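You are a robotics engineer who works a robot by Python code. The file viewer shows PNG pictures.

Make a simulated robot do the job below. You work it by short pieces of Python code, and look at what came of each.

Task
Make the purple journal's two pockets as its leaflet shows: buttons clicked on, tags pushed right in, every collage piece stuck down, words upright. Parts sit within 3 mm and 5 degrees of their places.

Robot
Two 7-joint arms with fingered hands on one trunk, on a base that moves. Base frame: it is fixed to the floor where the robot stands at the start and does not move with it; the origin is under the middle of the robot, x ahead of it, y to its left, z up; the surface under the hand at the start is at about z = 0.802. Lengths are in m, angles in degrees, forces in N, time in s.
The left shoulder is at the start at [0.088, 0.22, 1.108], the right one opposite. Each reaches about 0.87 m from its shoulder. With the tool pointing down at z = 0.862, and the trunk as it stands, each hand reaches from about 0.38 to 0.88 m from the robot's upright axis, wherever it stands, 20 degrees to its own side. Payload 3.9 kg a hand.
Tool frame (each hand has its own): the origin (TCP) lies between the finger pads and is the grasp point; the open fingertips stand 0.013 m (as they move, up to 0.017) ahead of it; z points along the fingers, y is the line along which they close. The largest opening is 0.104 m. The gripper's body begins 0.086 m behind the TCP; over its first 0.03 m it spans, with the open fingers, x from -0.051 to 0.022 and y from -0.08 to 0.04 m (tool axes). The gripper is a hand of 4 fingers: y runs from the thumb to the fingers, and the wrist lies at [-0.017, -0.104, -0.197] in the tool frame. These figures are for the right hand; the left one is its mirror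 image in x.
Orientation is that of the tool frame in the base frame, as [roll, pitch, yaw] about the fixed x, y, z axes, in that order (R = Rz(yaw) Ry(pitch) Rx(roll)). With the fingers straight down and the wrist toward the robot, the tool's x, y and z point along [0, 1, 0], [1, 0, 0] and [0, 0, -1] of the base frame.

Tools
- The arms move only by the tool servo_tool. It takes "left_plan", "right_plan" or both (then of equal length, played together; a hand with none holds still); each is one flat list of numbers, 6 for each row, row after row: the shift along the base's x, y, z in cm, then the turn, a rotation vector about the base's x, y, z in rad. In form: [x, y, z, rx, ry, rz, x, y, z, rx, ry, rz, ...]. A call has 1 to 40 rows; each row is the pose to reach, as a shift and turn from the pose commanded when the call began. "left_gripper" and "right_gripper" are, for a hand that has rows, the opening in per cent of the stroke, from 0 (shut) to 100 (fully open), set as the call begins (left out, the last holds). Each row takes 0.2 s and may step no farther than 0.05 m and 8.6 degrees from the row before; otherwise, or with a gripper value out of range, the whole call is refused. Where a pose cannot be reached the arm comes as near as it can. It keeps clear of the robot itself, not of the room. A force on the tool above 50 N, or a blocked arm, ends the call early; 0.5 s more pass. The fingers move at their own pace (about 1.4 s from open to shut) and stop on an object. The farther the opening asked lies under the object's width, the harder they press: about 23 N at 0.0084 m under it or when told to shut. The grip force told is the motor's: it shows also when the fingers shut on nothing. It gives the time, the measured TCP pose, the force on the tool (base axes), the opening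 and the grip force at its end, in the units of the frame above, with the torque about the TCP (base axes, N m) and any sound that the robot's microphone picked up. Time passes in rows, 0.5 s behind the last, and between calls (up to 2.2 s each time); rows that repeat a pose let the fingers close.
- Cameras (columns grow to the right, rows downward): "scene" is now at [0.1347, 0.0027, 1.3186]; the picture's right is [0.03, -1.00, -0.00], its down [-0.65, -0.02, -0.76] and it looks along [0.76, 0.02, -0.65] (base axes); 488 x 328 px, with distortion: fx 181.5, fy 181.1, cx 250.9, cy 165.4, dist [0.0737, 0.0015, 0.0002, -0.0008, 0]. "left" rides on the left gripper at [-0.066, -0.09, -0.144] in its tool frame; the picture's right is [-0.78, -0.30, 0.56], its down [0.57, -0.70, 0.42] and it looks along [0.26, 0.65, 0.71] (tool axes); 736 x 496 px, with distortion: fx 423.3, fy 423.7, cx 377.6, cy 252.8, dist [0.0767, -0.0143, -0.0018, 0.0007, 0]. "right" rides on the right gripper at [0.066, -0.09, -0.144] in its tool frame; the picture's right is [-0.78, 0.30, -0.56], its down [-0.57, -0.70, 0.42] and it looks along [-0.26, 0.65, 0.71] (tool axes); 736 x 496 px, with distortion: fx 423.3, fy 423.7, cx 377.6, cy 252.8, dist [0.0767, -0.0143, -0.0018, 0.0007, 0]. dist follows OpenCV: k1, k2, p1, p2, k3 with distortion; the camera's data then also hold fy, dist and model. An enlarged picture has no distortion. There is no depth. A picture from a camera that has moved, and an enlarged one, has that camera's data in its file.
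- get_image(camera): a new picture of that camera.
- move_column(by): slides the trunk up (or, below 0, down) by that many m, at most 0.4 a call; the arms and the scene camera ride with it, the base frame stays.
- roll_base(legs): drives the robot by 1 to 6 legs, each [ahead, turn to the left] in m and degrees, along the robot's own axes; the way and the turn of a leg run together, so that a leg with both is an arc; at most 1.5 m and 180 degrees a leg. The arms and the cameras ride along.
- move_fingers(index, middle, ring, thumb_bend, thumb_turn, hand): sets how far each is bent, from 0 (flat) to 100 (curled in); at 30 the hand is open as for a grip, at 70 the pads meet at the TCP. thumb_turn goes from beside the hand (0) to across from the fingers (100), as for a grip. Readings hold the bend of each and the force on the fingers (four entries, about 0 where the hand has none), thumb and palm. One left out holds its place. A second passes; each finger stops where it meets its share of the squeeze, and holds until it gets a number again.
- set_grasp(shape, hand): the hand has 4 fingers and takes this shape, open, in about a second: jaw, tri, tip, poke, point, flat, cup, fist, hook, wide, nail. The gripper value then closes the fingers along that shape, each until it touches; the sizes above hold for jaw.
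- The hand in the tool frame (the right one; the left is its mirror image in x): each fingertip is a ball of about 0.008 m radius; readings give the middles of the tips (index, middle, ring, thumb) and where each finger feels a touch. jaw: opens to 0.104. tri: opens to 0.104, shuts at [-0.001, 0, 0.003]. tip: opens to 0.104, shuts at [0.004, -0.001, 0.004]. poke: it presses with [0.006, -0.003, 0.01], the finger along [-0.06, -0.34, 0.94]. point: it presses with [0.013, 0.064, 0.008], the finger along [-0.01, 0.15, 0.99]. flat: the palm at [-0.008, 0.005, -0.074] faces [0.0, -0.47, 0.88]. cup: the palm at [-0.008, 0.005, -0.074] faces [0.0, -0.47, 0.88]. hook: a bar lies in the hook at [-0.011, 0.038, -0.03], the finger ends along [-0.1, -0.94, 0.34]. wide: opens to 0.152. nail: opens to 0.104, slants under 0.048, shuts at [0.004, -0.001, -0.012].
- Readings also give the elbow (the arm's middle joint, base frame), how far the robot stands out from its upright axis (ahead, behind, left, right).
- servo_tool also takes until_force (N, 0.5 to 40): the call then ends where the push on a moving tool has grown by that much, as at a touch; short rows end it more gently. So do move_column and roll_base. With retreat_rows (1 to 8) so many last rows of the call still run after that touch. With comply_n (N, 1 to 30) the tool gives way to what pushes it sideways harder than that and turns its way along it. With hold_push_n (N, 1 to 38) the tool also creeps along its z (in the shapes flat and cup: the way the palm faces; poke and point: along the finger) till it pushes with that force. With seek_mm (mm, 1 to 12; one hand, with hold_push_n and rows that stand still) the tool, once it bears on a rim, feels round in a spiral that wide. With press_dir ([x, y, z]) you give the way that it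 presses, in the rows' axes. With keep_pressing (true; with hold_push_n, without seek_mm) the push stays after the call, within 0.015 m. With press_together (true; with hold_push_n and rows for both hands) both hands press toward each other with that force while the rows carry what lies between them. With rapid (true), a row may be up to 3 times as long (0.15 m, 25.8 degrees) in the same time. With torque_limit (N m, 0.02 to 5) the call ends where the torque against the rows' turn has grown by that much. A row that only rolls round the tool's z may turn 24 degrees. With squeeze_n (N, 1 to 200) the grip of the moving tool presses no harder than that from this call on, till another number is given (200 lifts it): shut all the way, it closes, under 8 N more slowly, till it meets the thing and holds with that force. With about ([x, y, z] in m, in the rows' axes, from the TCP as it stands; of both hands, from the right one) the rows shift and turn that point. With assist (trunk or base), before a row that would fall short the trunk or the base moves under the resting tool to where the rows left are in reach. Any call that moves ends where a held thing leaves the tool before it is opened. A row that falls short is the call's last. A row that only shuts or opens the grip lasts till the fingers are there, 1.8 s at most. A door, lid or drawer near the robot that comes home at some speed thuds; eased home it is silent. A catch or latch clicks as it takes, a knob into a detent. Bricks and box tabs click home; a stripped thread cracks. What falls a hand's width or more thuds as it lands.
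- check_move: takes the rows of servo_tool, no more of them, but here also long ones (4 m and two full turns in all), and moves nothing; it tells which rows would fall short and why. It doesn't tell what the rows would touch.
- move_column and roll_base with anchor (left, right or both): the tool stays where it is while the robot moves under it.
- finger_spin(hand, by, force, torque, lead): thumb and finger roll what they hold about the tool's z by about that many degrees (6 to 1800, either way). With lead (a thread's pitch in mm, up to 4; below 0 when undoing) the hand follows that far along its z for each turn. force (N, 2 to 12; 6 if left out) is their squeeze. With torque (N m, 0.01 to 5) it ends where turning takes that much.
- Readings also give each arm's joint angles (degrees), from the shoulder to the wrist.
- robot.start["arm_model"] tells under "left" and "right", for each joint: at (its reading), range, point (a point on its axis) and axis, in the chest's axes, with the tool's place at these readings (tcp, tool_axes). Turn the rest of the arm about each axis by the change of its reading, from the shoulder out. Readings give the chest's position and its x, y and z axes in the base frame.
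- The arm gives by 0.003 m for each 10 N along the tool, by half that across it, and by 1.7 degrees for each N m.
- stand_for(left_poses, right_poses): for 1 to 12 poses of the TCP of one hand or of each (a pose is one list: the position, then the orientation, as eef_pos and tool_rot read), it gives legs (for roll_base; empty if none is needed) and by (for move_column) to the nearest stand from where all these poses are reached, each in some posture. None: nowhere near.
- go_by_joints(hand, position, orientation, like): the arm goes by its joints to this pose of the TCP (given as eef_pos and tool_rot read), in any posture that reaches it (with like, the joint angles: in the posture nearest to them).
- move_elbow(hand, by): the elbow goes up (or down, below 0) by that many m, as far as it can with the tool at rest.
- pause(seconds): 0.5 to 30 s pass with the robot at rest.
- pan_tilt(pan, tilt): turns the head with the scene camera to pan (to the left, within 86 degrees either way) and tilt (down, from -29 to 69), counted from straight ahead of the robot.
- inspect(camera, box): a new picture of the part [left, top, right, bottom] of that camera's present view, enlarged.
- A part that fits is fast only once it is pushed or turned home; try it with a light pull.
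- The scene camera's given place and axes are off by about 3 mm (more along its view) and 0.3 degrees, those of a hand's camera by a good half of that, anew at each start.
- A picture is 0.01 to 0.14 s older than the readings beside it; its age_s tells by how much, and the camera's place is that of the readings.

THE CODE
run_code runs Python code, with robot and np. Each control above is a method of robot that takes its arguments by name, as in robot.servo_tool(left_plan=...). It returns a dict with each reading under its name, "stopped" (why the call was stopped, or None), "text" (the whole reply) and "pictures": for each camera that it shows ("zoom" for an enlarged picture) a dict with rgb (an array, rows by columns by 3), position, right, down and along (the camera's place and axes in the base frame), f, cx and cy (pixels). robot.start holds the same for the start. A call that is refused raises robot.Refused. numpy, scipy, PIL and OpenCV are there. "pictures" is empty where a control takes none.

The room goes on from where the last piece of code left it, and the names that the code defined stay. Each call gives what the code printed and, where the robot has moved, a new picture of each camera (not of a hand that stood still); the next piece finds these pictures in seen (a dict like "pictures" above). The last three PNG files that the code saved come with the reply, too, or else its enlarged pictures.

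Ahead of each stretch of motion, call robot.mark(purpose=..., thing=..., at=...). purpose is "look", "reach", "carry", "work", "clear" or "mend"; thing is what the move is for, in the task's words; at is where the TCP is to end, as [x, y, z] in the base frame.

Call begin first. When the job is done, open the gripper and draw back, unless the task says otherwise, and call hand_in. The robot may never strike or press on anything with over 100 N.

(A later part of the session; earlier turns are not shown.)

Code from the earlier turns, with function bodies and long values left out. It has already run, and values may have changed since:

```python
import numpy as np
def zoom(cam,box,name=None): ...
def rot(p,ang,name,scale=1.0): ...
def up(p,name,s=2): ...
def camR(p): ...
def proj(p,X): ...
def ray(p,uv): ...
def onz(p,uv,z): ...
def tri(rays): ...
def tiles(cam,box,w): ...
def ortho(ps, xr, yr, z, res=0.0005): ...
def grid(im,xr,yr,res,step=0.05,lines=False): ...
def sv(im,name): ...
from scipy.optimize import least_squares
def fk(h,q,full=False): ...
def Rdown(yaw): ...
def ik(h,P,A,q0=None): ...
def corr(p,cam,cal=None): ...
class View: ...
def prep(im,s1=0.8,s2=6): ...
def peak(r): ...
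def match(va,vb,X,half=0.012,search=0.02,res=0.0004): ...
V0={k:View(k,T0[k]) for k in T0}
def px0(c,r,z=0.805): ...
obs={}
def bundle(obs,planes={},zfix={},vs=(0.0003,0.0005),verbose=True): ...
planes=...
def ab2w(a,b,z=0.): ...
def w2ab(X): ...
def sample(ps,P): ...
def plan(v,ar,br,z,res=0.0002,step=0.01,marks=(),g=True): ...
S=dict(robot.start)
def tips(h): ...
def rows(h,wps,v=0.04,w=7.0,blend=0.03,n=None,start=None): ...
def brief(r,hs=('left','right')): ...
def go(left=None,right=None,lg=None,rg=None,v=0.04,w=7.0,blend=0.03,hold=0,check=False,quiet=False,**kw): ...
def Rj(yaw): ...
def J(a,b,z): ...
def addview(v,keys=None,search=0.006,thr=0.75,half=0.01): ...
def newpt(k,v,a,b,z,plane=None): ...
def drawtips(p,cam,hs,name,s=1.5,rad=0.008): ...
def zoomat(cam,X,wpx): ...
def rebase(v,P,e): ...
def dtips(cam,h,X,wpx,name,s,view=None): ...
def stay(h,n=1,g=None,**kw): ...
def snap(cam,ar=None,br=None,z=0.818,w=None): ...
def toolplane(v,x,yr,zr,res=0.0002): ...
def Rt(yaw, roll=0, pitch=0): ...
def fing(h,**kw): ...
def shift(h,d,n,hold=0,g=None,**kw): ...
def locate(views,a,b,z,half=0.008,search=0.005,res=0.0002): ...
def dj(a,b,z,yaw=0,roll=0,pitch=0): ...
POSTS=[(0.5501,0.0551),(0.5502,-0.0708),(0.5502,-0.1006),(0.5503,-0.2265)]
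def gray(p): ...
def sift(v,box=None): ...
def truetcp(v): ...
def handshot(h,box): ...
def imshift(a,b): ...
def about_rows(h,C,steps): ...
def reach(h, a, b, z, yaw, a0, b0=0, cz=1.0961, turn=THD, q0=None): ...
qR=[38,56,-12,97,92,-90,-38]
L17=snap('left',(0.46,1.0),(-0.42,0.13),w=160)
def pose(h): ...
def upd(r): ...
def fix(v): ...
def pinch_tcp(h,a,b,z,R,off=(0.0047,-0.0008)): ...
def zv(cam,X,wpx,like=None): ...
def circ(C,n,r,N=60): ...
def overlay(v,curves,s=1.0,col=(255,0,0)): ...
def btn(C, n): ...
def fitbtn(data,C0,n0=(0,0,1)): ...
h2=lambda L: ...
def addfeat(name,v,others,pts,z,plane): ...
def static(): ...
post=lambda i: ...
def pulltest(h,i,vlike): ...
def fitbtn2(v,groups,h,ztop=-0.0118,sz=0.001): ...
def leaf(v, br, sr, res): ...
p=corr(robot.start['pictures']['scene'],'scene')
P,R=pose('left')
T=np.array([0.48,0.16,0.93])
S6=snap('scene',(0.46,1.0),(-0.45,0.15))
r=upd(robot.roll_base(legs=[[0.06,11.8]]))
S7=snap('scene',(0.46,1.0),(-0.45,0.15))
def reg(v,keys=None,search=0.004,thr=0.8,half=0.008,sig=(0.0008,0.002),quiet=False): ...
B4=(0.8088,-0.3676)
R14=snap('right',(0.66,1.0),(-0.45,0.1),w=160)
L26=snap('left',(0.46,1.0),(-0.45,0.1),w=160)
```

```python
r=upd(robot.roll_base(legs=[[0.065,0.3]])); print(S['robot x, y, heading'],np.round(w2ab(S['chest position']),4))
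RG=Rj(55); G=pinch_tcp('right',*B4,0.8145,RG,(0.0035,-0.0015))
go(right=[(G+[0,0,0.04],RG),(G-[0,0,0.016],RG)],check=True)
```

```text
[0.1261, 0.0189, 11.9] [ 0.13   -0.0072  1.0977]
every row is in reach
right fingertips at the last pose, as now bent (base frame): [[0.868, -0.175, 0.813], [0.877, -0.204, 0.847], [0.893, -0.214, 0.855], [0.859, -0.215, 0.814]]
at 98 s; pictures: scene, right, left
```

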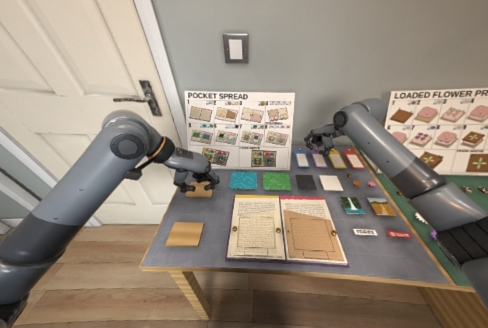

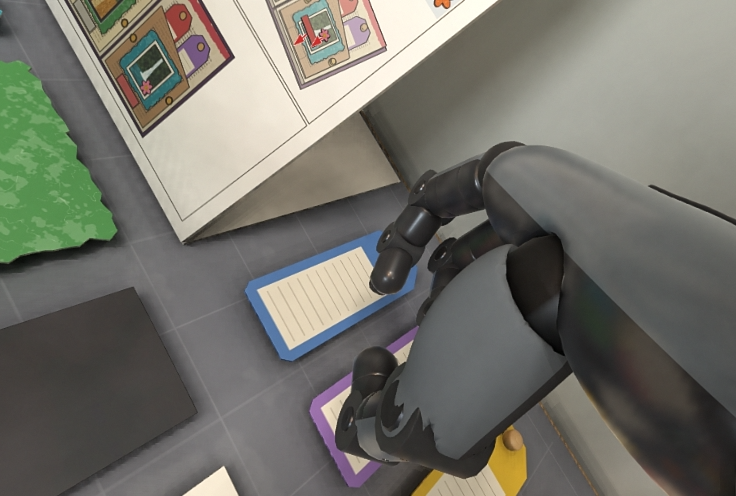

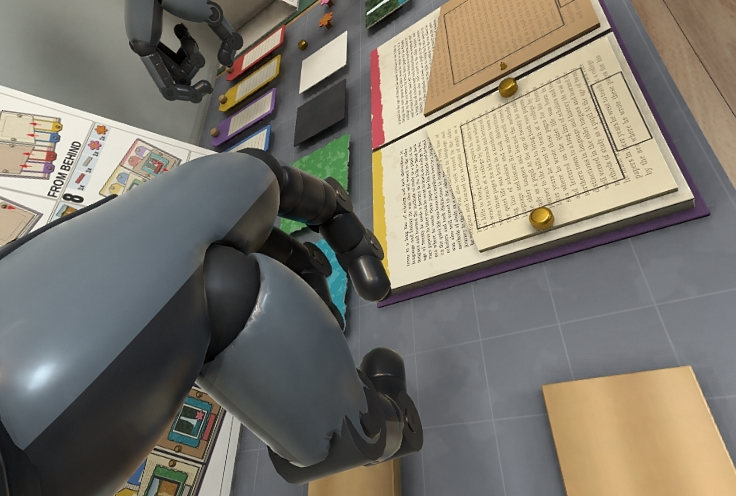

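```python
R15=snap('right',(0.66,1.0),(-0.45,0.1),w=160); reg(R15,search=0.006,sig=(0.003,0.003)); fix(R15)
L27=snap('left',(0.46,1.0),(-0.45,0.1),w=160); reg(L27,search=0.006,sig=(0.003,0.003)); fix(L27)
r=go(right=[(G+[0,0,0.04],RG),(G,RG)],v=0.035,blend=0.02,hold=1,rg=22)
R16=snap('right',(0.66,1.0),(-0.45,0.1),w=160); reg(R16,search=0.006,sig=(0.002,0.003)); fix(R16)
P,R=pose('right')
mk=[w2ab(P+R@[x,y,0]) for x,y in ((0.0035,-0.0015),(0.001,0.042),(0.019,0.042),(0.011,-0.055),(-0.011,-0.055),(0.011,-0.03))]
print(np.round(mk[0],4),B4,S['right_fingertips'])
sv(np.hstack([plan(v,(0.74,0.86),(-0.45,-0.30),0.8106,0.0002,0.01,marks=mk) for v in (V0['right'],R16)]),'a.png')
```

```text
right n 2 extra [ 1.36  0.76 -0.64] [ 0.03 -0.02 -0.11] median mm 0.02 outl []
right true [ 0.852  -0.232   0.8879] minus reading [ 0.3 -1.3  0.9]
left n 16 extra [-1.25 -1.83  2.94] [-0.19  0.06 -0.04] median mm 0.25 outl [('qR0', 0.9)]
left true [0.6095 0.1515 0.9263] minus reading [ 1.8 -2.6 -0.9]
right ab [ 0.8111 -0.368   0.8164] rot [179.6, 0.1, 156.6] F [-0.2, -0.1, 0.3] gap 0.0234 gf 0.2 ff [0.0, 0.0, 0.0, 0.1, 0.0, 0.0]
  > right joints allow a turn about the tool's z of: [170.0, -20.0]
right n 2 extra [ 0.49 -0.59  0.95] [-0.01  0.04  0.05] median mm 0.04 outl []
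right true [ 0.8121 -0.3673  0.8163] minus reading [ 1.   0.8 -0.1]
[ 0.8083 -0.3665  0.8163] (0.8088, -0.3676) [[0.008, 0.0177, -0.0109], [-0.0114, -0.0037, -0.0462], [-0.0302, -0.0058, -0.0538], [0.0, -0.0203, -0.0144]]
at 100 s; pictures: scene, right, a.png
```

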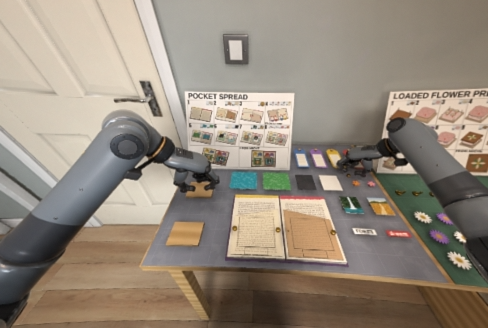

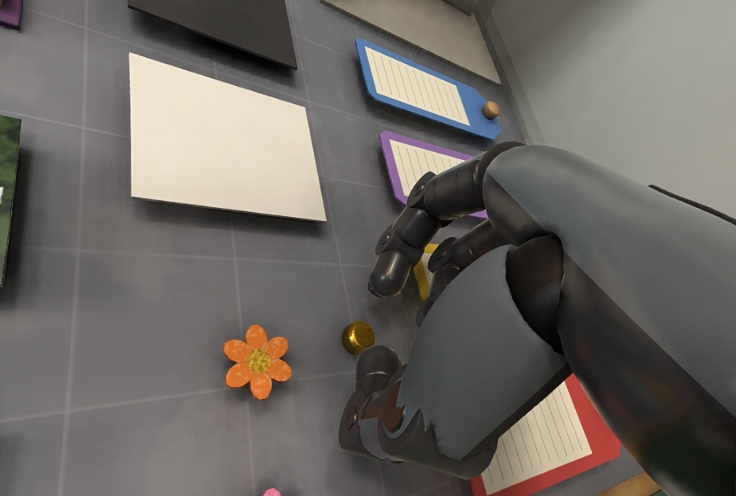

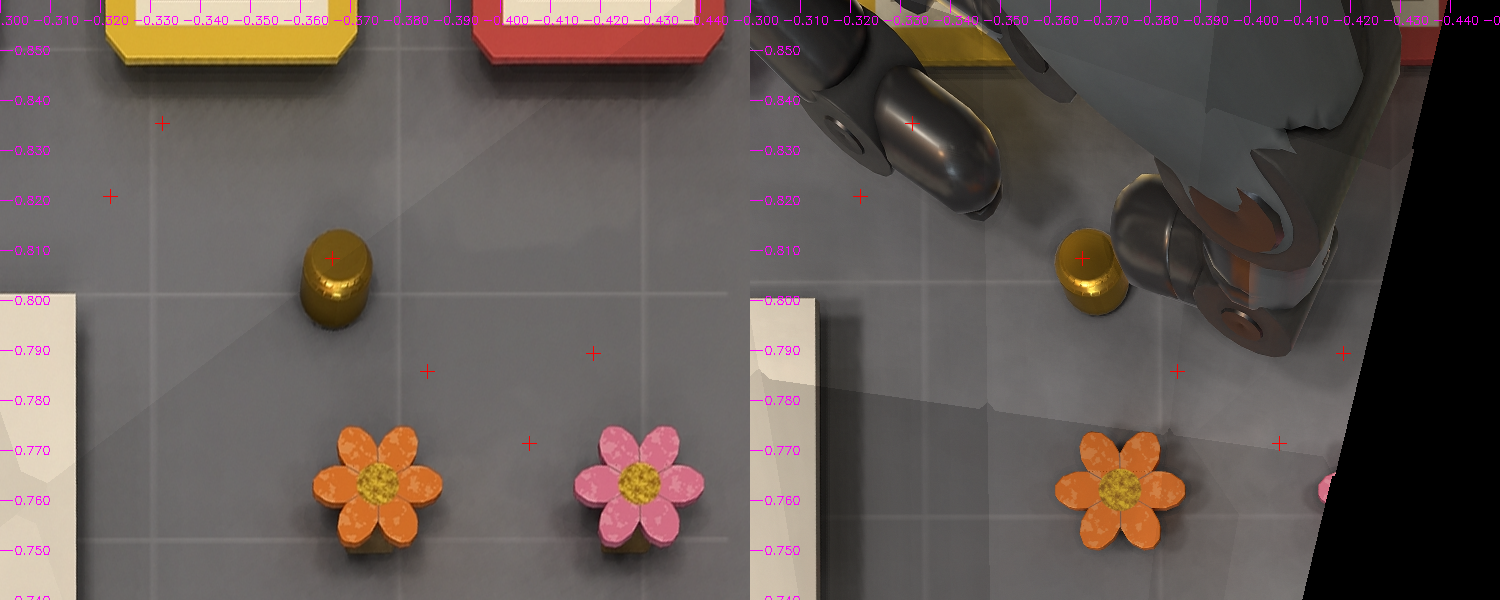

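```python
st=[dj(0.0006,-0.0009,-z) for z in (0.005,0.010,0.014,0.016,0.0175,0.019,0.0205,0.022)]
r=upd(robot.servo_tool(right_plan=about_rows('right',pose('right')[0],st),until_force=1.5)); brief(r,['right'])
r=stay('right',1,g=0,squeeze_n=5); print(S['right_fingertips'],S['t'])
robot.mark(purpose='carry',thing='button',at=[float(x) for x in J(*POSTS[2],0.817)])
P,R=pose('right'); RG=Rj(12); ob=np.array([0.003,-0.003,-0.004]); T=J(*POSTS[2],0.8298)-RG@ob
if max(S['right_finger forces'])>1.0:
    r=go(right=[(P+[0,0,0.045],None),(T+[0,0,0.018],RG),(T,RG)],v=0.035,blend=0.015,hold=1); print(S['right_fingertips'],S['right_joint angles'])
    R17=snap('right',(0.46,0.85),(-0.3,0.07),w=160); reg(R17,sig=(0.002,0.003)); fix(R17)
    L28=snap('left',(0.46,0.85),(-0.3,0.07),w=160); reg(L28,sig=(0.002,0.003))
    P,R=pose('right'); C=P+R@(ob+[0,0,-0.008])
    vb=zv('right',C,80,R17); vl=zv('left',C,60,L28)
    sv(overlay(vb,btn(C,[0,0,1])+post(2)),'a.png'); sv(overlay(vl,btn(C,[0,0,1])+post(2)),'b.png')
    print(np.round(w2ab(P+R@ob),4),POSTS[2])
```

```text
right ab [ 0.8092 -0.371   0.7977] rot [179.6, 0.1, 156.5] F [-0.4, -0.4, 0.5] gap 0.0238 gf 0.1 ff [0.7, 0.0, 0.0, 0.1, 0.0, 0.0]
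STOPPED: stopped in row 8 (right hand): the force on the tool changed by as much as was asked; the commanded pose now lies on the row's line, as far along as the tool got
  > right_touch: [[0.0094, 0.0173, -0.0044], -, -, -]
  > right joints allow a turn about the tool's z of: [170.0, -10.0]
  > stopped in row 8 (right hand): the force on the tool changed by as much as was asked; the commanded pose now lies on the row's line, as far along as the tool got
right ab [ 0.8094 -0.3708  0.7982] rot [179.8, 0.1, 156.4] F [0.2, -0.4, 0.4] gap 0.0075 gf 3.1 ff [3.1, 0.0, 0.1, 0.1, 3.3, 0.0]
  > right_touch: [[0.0042, 0.0042, -0.0089], -, -, [0.0003, -0.0089, -0.0126]]
  > right joints allow a turn about the tool's z of: [170.0, -10.0]
[[0.0088, 0.0077, -0.0114], [-0.0116, -0.0034, -0.0504], [-0.0297, -0.0064, -0.059], [0.0001, -0.0147, -0.0132]] 103.7
right ab [ 0.5568 -0.1006  0.8223] rot [-179.9, -0.1, 114.1] F [0.5, 0.5, -0.4] gap 0.0051 gf 2.6 ff [3.6, 0.0, 0.0, 0.0, 3.3, 0.0]
  > right_touch: [[0.0029, 0.0022, -0.0084], -, -, [-0.001, -0.0088, -0.0109]]
  > right joints allow a turn about the tool's z of: [30.0, -250.0]
[[0.0086, 0.0082, -0.0109], [-0.0121, -0.0036, -0.0532], [-0.0305, -0.0054, -0.0606], [0.0001, -0.0147, -0.0132]] [13.6, 44.5, -43.8, 142.3, 13.5, -89.3, 52.9]
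right n 11 extra [3.58 1.67 0.72] [ 0.15 -0.08 -0.03] median mm 0.1 outl [('teal2', 0.6), ('qL1', 0.7)]
right true [ 0.5582 -0.1039  0.8231] minus reading [ 1.4 -3.3  0.8]
left n 14 extra [-0.2  -3.46  2.26] [-0.11  0.09 -0.1 ] median mm 0.24 outl []
[ 0.5546 -0.1016  0.8271] (0.5502, -0.1006)
at 107 s; pictures: scene, right, a.png, b.png
```

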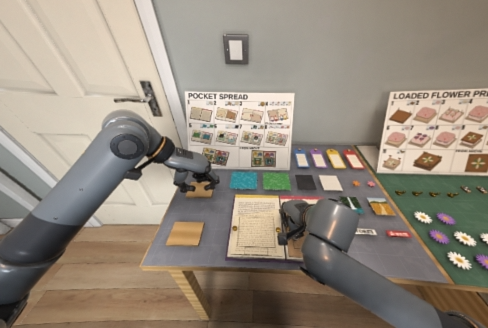

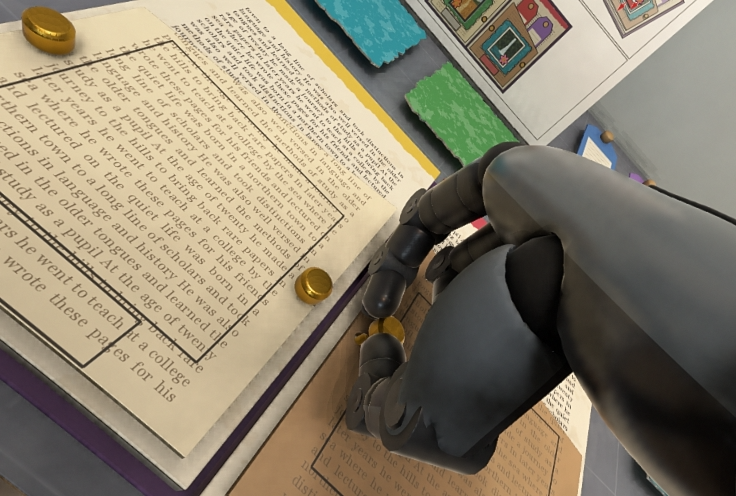

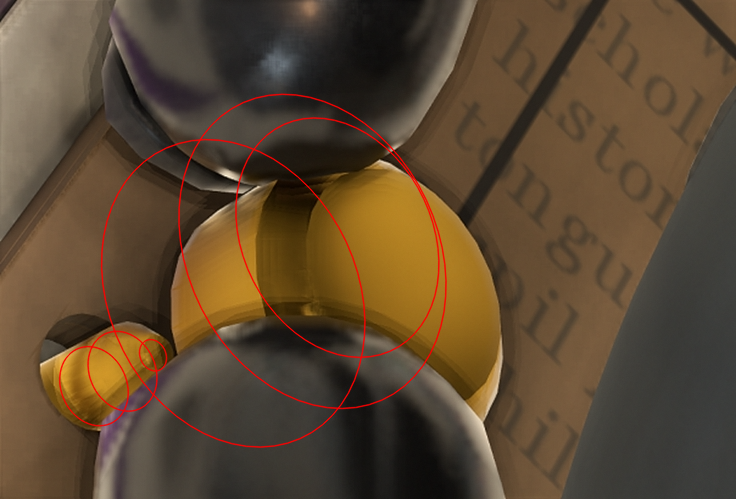

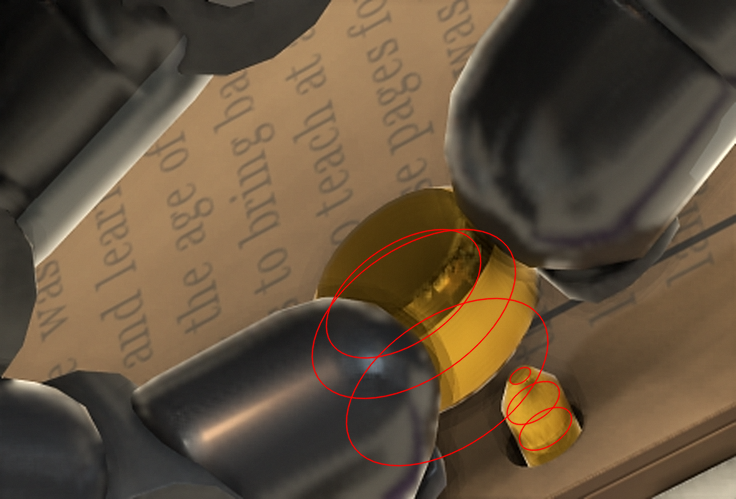

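```python
Cb,nb,e=fitbtn([(vb,1,{0:[(308,250),(315,200),(313,300),(335,180)],1:[(257,250),(262,205),(262,300),(501,340),(495,275),(490,410)],2:[(172,300),(180,255),(215,205),(175,345)]}),
 (vl,1,{0:[(345,240),(390,202),(412,300),(440,272),(462,235)],1:[(425,328),(460,300),(488,262)],2:[(445,408),(490,378),(525,330),(539,285)]})],C)
print('tool',np.round(R.T@(Cb-P),4),'tilt',np.round(np.degrees(w2ab(nb)),1),e,'bottom',np.round(w2ab(Cb-nb*0.008),4))
sv(np.hstack([overlay(vb,btn(Cb,nb)+post(2))[:490],overlay(vl,btn(Cb,nb)+post(2))[:490]]),'a.png')
print(robot.check_move(right_plan=[0,0,0,0,0,0])['text'],np.round(tips('right'),4))
```

```text
tool [-0.0005 -0.0035 -0.0126] tilt [ 4.3 -0.9 57.1] 0.2145513581194697 bottom [ 0.5543 -0.1051  0.8277]
every row is in reach
right fingertips at the last pose, as now bent (base frame): [[0.568, 0.025, 0.836], [0.565, 0.003, 0.878], [0.572, -0.015, 0.886], [0.55, 0.008, 0.838]] [[ 5.716e-01  2.370e-02  8.340e-01]
 [ 5.694e-01 -2.000e-04  8.762e-01]
 [ 5.754e-01 -1.770e-02  8.836e-01]
 [ 5.542e-01  6.500e-03  8.363e-01]]
at 107 s; pictures: scene, a.png
```

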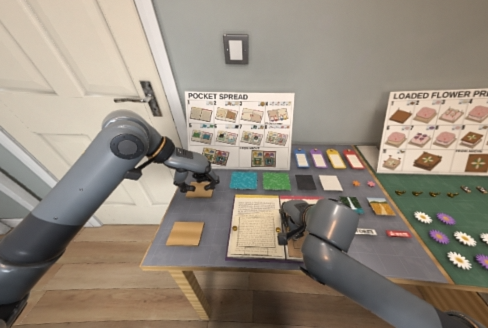

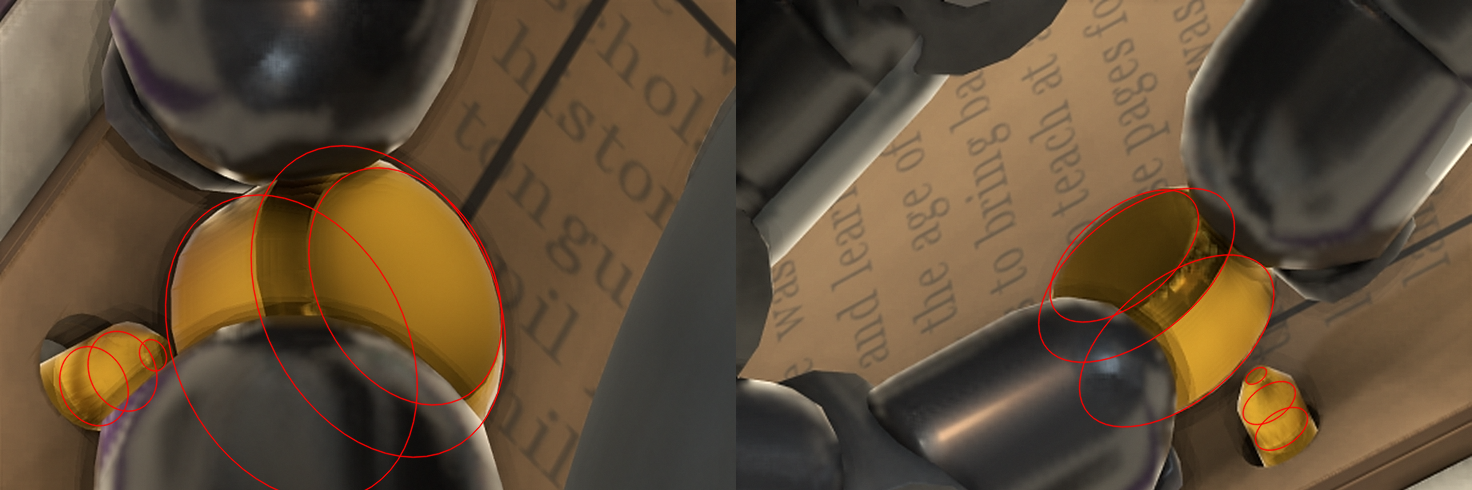

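```python
p=robot.get_image(camera='right')['pictures']['right']; print(p['position'],R17.given[0],seen['right']['position'] if 'right' in seen else None)
vl2=zv('left',C,60,L28); sv(overlay(vl2,btn(Cb,nb)+post(2)),'a.png')
print(reach('right',0.554,-0.0995,0.82,12,0.13,-0.0072,1.0977,11.8,S['right_joint angles']))
for y in (12,0,-15,30): print(y,reach('right',0.554,-0.0995,0.82,y,0.13,-0.0072,1.0977,11.8,qR))
```

```text
[0.4589 0.0374 0.9662] [0.4589 0.0374 0.9662] [0.4589 0.0374 0.9662]
(0, [9, 38, -42, 142, 9, -92, 48])
12 (0, [6, 32, -40, 141, 5, -93, 42])
0 (0, [8, 30, -44, 139, -2, -100, 53])
-15 (0, [12, 27, -49, 136, -9, -109, 67])
30 (0, [4, 33, -33, 142, 19, -87, 23])
at 107 s; pictures: a.png
```

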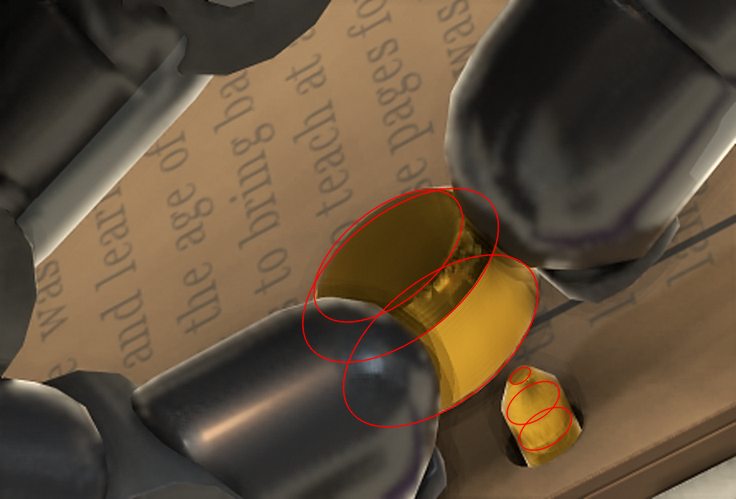

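```python
st=[dj(-0.0006*f,0.0017*f,0.0,-20*f,0,-2*f) for f in (0.2,0.55,0.85,1,1)]
r=upd(robot.servo_tool(right_plan=about_rows('right',Cb-nb*0.008,st))); brief(r,['right']); print(S['right_joint angles'])
otop=R.T@(Cb-P); on=R.T@nb
R18=snap('right',(0.46,0.85),(-0.3,0.07),w=160); reg(R18,sig=(0.002,0.003)); fix(R18)
L29=snap('left',(0.46,0.85),(-0.3,0.07),w=160); reg(L29,sig=(0.002,0.003))
P,R=pose('right'); C=P+R@otop
vb=zv('right',C,80,R18); vl=zv('left',C,60,L29)
sv(np.hstack([overlay(vb,btn(C,R@on)+post(2))[:490],overlay(vl,btn(C,R@on)+post(2))[:490]]),'a.png')
print(np.round(w2ab(C-R@on*0.008),4),POSTS[2])
```

```text
right ab [ 0.5551 -0.0998  0.8246] rot [177.9, -0.2, 93.9] F [1.0, 1.0, -0.9] gap 0.0051 gf 2.7 ff [3.6, 0.1, 0.1, 0.0, 3.3, 0.1]
  > right_touch: [[0.0041, 0.0025, -0.0081], -, -, [-0.002, -0.0074, -0.0101]]
  > right joints allow a turn about the tool's z of: [40.0, -280.0]
[15.4, 36.7, -50.4, 139.5, -1.5, -103.0, 68.9]
right n 5 extra [3.03 0.28 2.73] [ 0.02  0.12 -0.04] median mm 0.12 outl []
right true [ 0.5572 -0.1037  0.8245] minus reading [ 2.1 -3.8 -0.1]
left n 14 extra [-0.18 -3.41  2.3 ] [-0.11  0.09 -0.09] median mm 0.23 outl []
[ 0.553  -0.1034  0.829 ] (0.5502, -0.1006)
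at 109 s; pictures: scene, right, a.png
```

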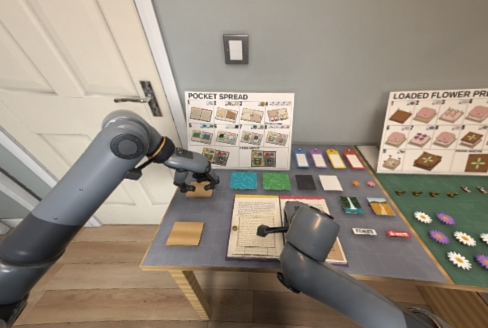

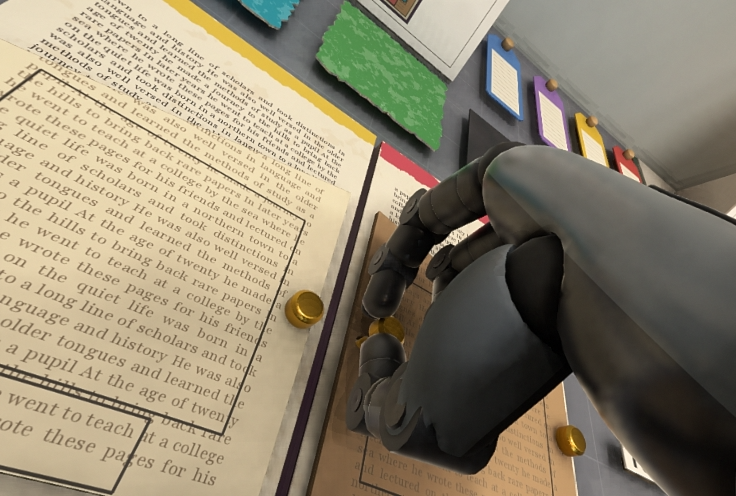

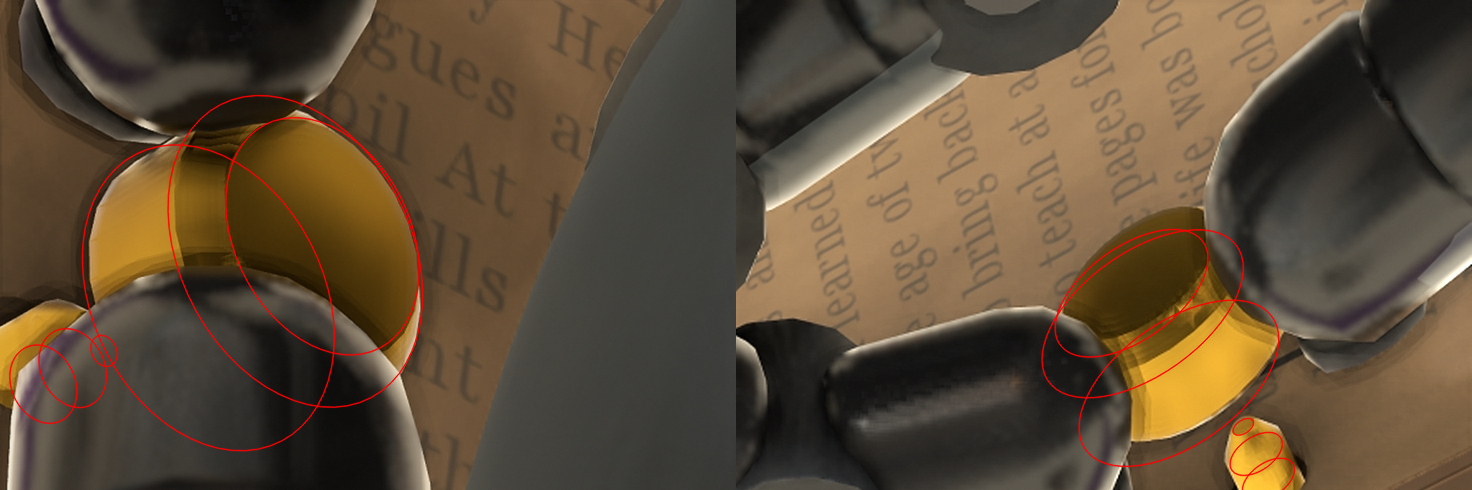

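```python
for k in list(obs):
    if k.startswith('qL'): del obs[k]
planes['pocket']=[k for k in planes['pocket'] if k in obs]
ks=[]
for i,(a,b) in enumerate([(a,b) for a in (0.492,0.508,0.535,0.562,0.588) for b in (0.04,0.018,-0.005,-0.03,-0.054)]):
    newpt('wL%d'%i,L27,a,b,0.8206,'pocket'); ks.append('wL%d'%i)
import io,contextlib
def quiet(f,*a,**k):
    with contextlib.redirect_stdout(io.StringIO()): return f(*a,**k)
for v in (L26,R17,R18,L29): quiet(addview,v,ks,search=0.0025,thr=0.8,half=0.007)
for v in (L26,L27,R17,R18,L29,R14,L17):
    for X,n,k in getattr(v,'ms',[]):
        if k in obs and not k.startswith('q') and not any(u is v for u,_ in obs[k][1]) and np.linalg.norm(v.nd(X)-n)*np.linalg.norm(X-v.pos)<0.0008: obs[k][1].append((v,n))
for k in ks:
    if len(obs[k][1])<3: del obs[k]
print([(k,len(obs[k][1])) for k in ks if k in obs])
def resect(v,sig=(0.003,0.003)):
    ms=[(obs[k][0],n) for k in obs for u,n in obs[k][1] if u is v]
    Xs=np.array([m[0] for m in ms]);Ns=np.array([m[1] for m in ms]); D=np.linalg.norm(Xs-v.pos,axis=1)[:,None]
    def f(e):
        v.extra=e; return np.r_[((v.nd(Xs)-Ns)*D/0.00015).ravel(),e[:3]/sig[0],e[3:]/sig[1]]
    s=least_squares(f,v.extra.copy(),x_scale=0.001,loss='cauchy',f_scale=2); f(s.x)
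    e=np.linalg.norm((v.nd(Xs)-Ns)*D,axis=1)*1000; print(v.cam,len(ms),np.round(v.extra[:3]*1000,2),np.round(np.degrees(v.extra[3:]),2),np.round(np.median(e),2))
for it in range(2):
    for k in ks:
        if k in obs: obs[k]=(np.median([v.at(n,0.8206) for v,n in obs[k][1] if it or v is not R18],axis=0),obs[k][1])
    for v in (R18,R17,L29,L27,L26): resect(v)
fix(R18); P,R=pose('right'); C=P+R@otop; vb.extra=R18.extra.copy(); vl.extra=L29.extra.copy()
sv(np.hstack([overlay(vb,btn(C,R@on)+post(2))[:490],overlay(vl,btn(C,R@on)+post(2))[:490]]),'a.png')
print(np.round(w2ab(C-R@on*0.008),4),POSTS[2])
```

```text
[('wL1', 3), ('wL3', 5), ('wL4', 3), ('wL5', 3), ('wL7', 3), ('wL8', 5), ('wL9', 5), ('wL10', 4), ('wL11', 4), ('wL15', 3), ('wL17', 3), ('wL18', 3), ('wL19', 3), ('wL20', 5), ('wL21', 5), ('wL22', 5), ('wL23', 4), ('wL24', 4)]
right 16 [4.64 1.1  1.53] [ 0.05 -0.13 -0.08] 0.21
right 21 [ 3.48  1.55 -0.09] [ 0.07 -0.04  0.02] 0.15
left 23 [-0.28 -3.22  2.28] [-0.09  0.11 -0.13] 0.07
left 24 [-1.2  -1.88  2.96] [-0.2   0.05 -0.04] 0.1
left 19 [-1.28 -2.9   1.29] [-0.08  0.1  -0.06] 0.11
right 16 [4.6  1.1  1.48] [ 0.05 -0.13 -0.07] 0.17
right 21 [ 3.49  1.57 -0.09] [ 0.08 -0.05  0.02] 0.1
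left 23 [-0.25 -3.17  2.34] [-0.09  0.11 -0.14] 0.09
left 24 [-1.17 -1.8   3.03] [-0.19  0.05 -0.06] 0.08
left 19 [-1.28 -2.87  1.31] [-0.08  0.1  -0.06] 0.09
right true [ 0.5561 -0.1042  0.8255] minus reading [ 0.9 -4.4  0.9]
[ 0.5518 -0.104   0.83  ] (0.5502, -0.1006)
at 109 s; pictures: a.png
```

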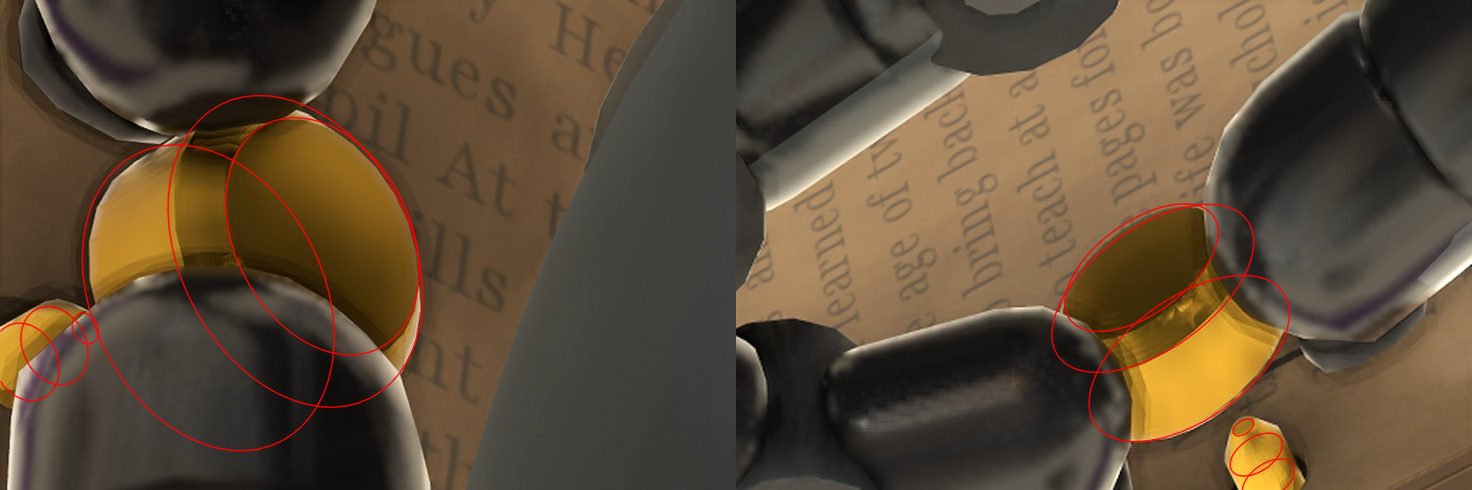

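```python
r=shift('right',dj(-0.0018,0.0034,-0.0028),2,hold=1)
R19=snap('right',(0.46,0.85),(-0.3,0.07),w=160); reg(R19,sig=(0.003,0.003),search=0.007); fix(R19)
P,R=pose('right'); C=P+R@otop
vb=zv('right',C,80,R19); vl=zv('left',C,60,L29)
sv(np.hstack([overlay(vb,btn(C,R@on)+post(2))[:490],overlay(vl,btn(C,R@on)+post(2))[:490]]),'a.png')
print(np.round(w2ab(C-R@on*0.008),4),POSTS[2])
```

```text
right ab [ 0.5539 -0.0979  0.8216] rot [178.0, 0.1, 94.1] F [-1.1, 0.7, -0.5] gap 0.0051 gf 3.0 ff [3.6, 0.0, 0.1, 0.0, 3.1, 0.1]
  > right_touch: [[0.0034, 0.0029, -0.0075], -, -, [-0.0027, -0.0077, -0.0098]]
  > right joints allow a turn about the tool's z of: [40.0, -280.0]
right n 19 extra [ 3.24  0.66 -0.05] [ 0.01 -0.17  0.05] median mm 0.16 outl []
right true [ 0.5538 -0.1004  0.8229] minus reading [-0.1 -2.4  1.3]
[ 0.5496 -0.1001  0.8273] (0.5502, -0.1006)
at 109 s; pictures: scene, right, a.png
```

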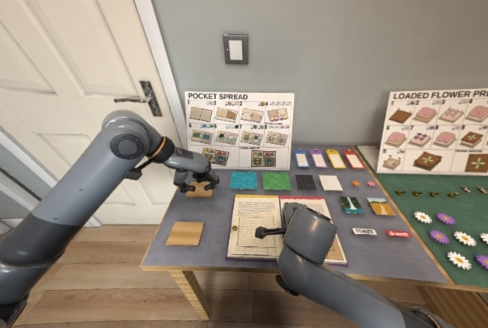

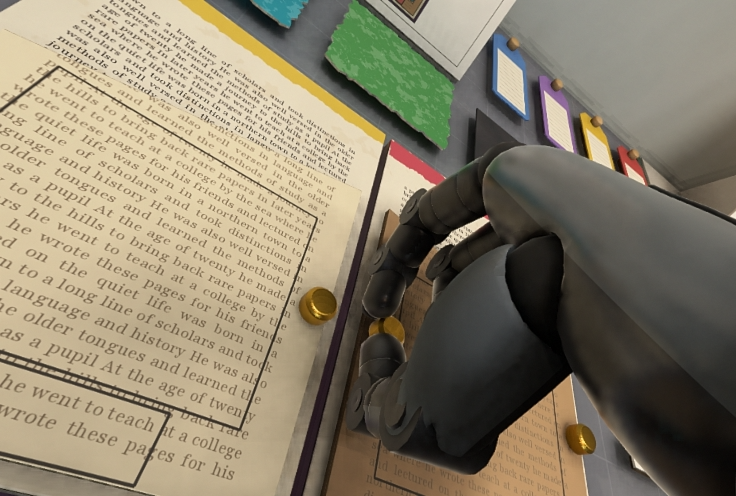

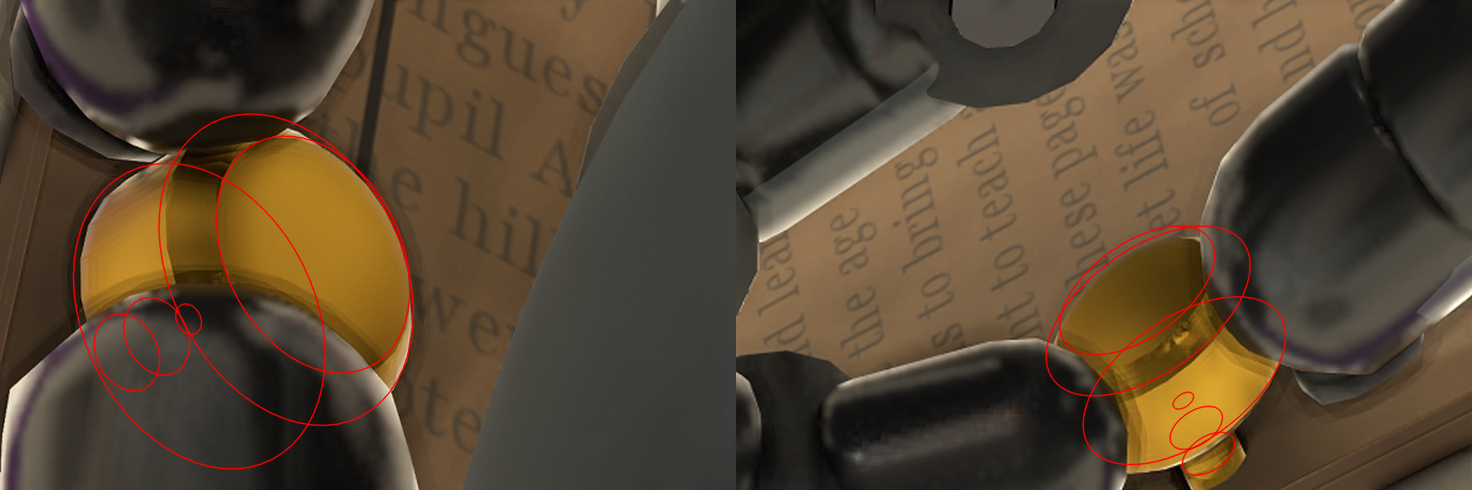

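```python
robot.mark(purpose='work',thing='button',at=[float(x) for x in J(0.554,-0.1,0.816)])
r=shift('right',dj(0.0002,-0.0003,-0.0105),7,until_force=3.5)
C=J(*POSTS[2],0.8288); vl=zv('left',C,60,L29); sv(overlay(vl,btn(C,[0,0,1])),'a.png')
if 'snap' in r['text']:
    r=shift('right',[0,0,0.003],2,hold=1); vl=zv('left',C,60,L29); sv(overlay(vl,btn(C,[0,0,1])),'b.png')
```

```text
right ab [ 0.5536 -0.0976  0.817 ] rot [178.0, 0.1, 94.1] F [-0.7, 1.4, 1.4] gap 0.0055 gf 3.9 ff [3.2, 0.1, 0.0, 0.1, 3.6, 0.0]
STOPPED: stopped in row 7 (right hand): the force on the tool changed by as much as was asked; the commanded pose now lies on the row's line, as far along as the tool got
  > right_touch: [[0.0025, 0.0023, -0.0062], -, -, [-0.0005, -0.0083, -0.0119]]
  > right joints allow a turn about the tool's z of: [20.0, -280.0]
  > heard: snap
  > stopped in row 7 (right hand): the force on the tool changed by as much as was asked; the commanded pose now lies on the row's line, as far along as the tool got
right ab [ 0.552  -0.0985  0.8176] rot [178.0, 0.1, 94.1] F [0.1, 2.4, -3.1] gap 0.0048 gf 4.4 ff [4.8, 0.1, 0.0, 0.0, 3.4, 0.1]
  > right_touch: [[0.0035, 0.0033, -0.0054], -, -, [-0.0021, -0.0079, -0.0116]]
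  > right joints allow a turn about the tool's z of: [20.0, -280.0]
at 112 s; pictures: scene, right, a.png, b.png
```

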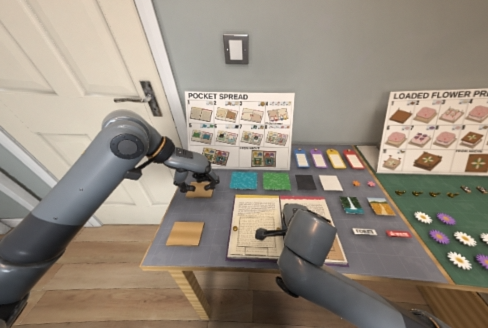

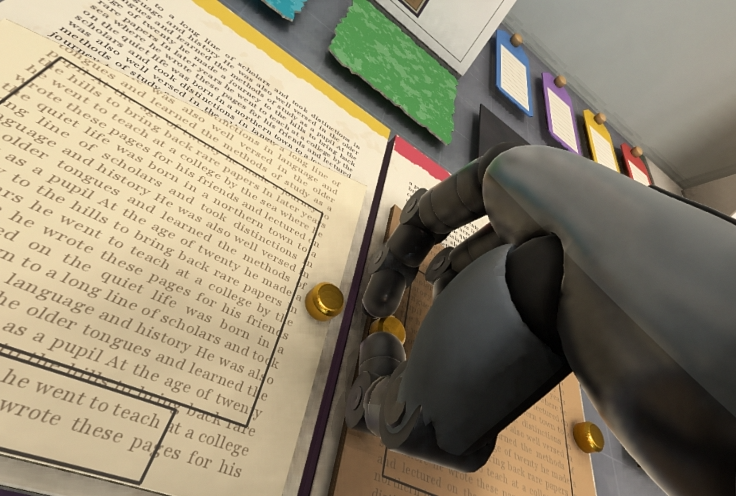

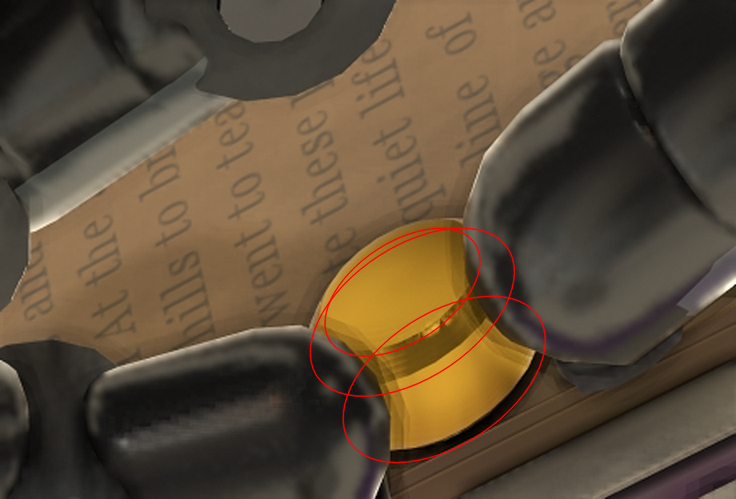

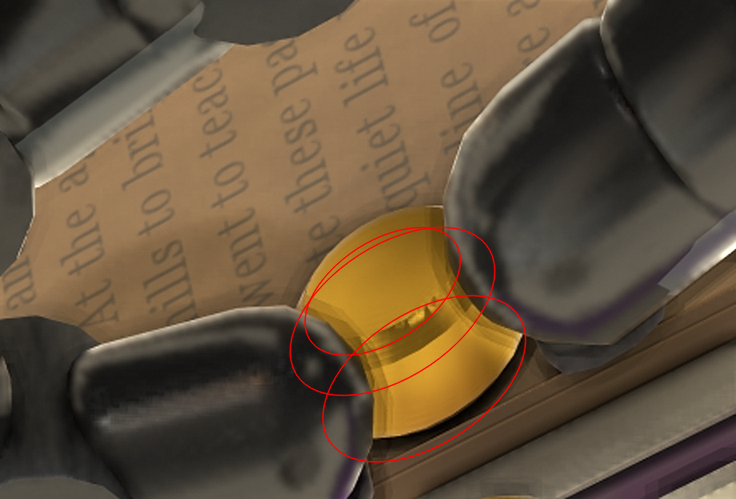

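```python
P,R=pose('right')
robot.mark(purpose='clear',thing='button',at=[float(x) for x in J(0.76,-0.27,0.89)])
r=stay('right',2,g=22)
r=go(right=[(P+[0,0,0.045],None),(J(0.78,-0.28,0.90),Rj(0))],v=0.04)
R20=snap('right',(0.66,1.04),(-0.47,0.0),w=140); reg(R20,search=0.006,sig=(0.003,0.003)); fix(R20)
for z in (0.8148,):
    sv(plan(V0['right'],(0.83,1.04),(-0.47,-0.15),z,0.00025,0.02),'a.png')
    sv(plan(R20,(0.83,1.04),(-0.47,-0.15),z,0.00025,0.02),'b.png')
up(zoomat('left',J(0.55,-0.085,0.825),70),'c.png',1.2)
```

```text
right ab [ 0.552  -0.0988  0.8183] rot [178.0, 0.1, 94.1] F [0.3, -0.1, -0.3] gap 0.0236 gf 0.1 ff [0.0, 0.0, 0.1, 0.0, 0.1, 0.0]
  > right joints allow a turn about the tool's z of: [20.0, -280.0]
right ab [ 0.7795 -0.2801  0.9003] rot [179.9, -0.1, 102.0] F [0.3, -0.3, 0.4] gap 0.0236 gf 0.0 ff [0.0, 0.0, 0.0, 0.0, 0.0, 0.0]
  > right joints allow a turn about the tool's z of: [60.0, -110.0]
right n 1 extra [1.4  0.01 0.36] [ 0.    0.02 -0.  ] median mm 0.0 outl []
right true [ 0.7802 -0.2814  0.9009] minus reading [ 0.7 -1.2  0.6]
at 117 s; pictures: scene, right, a.png, b.png, c.png
```

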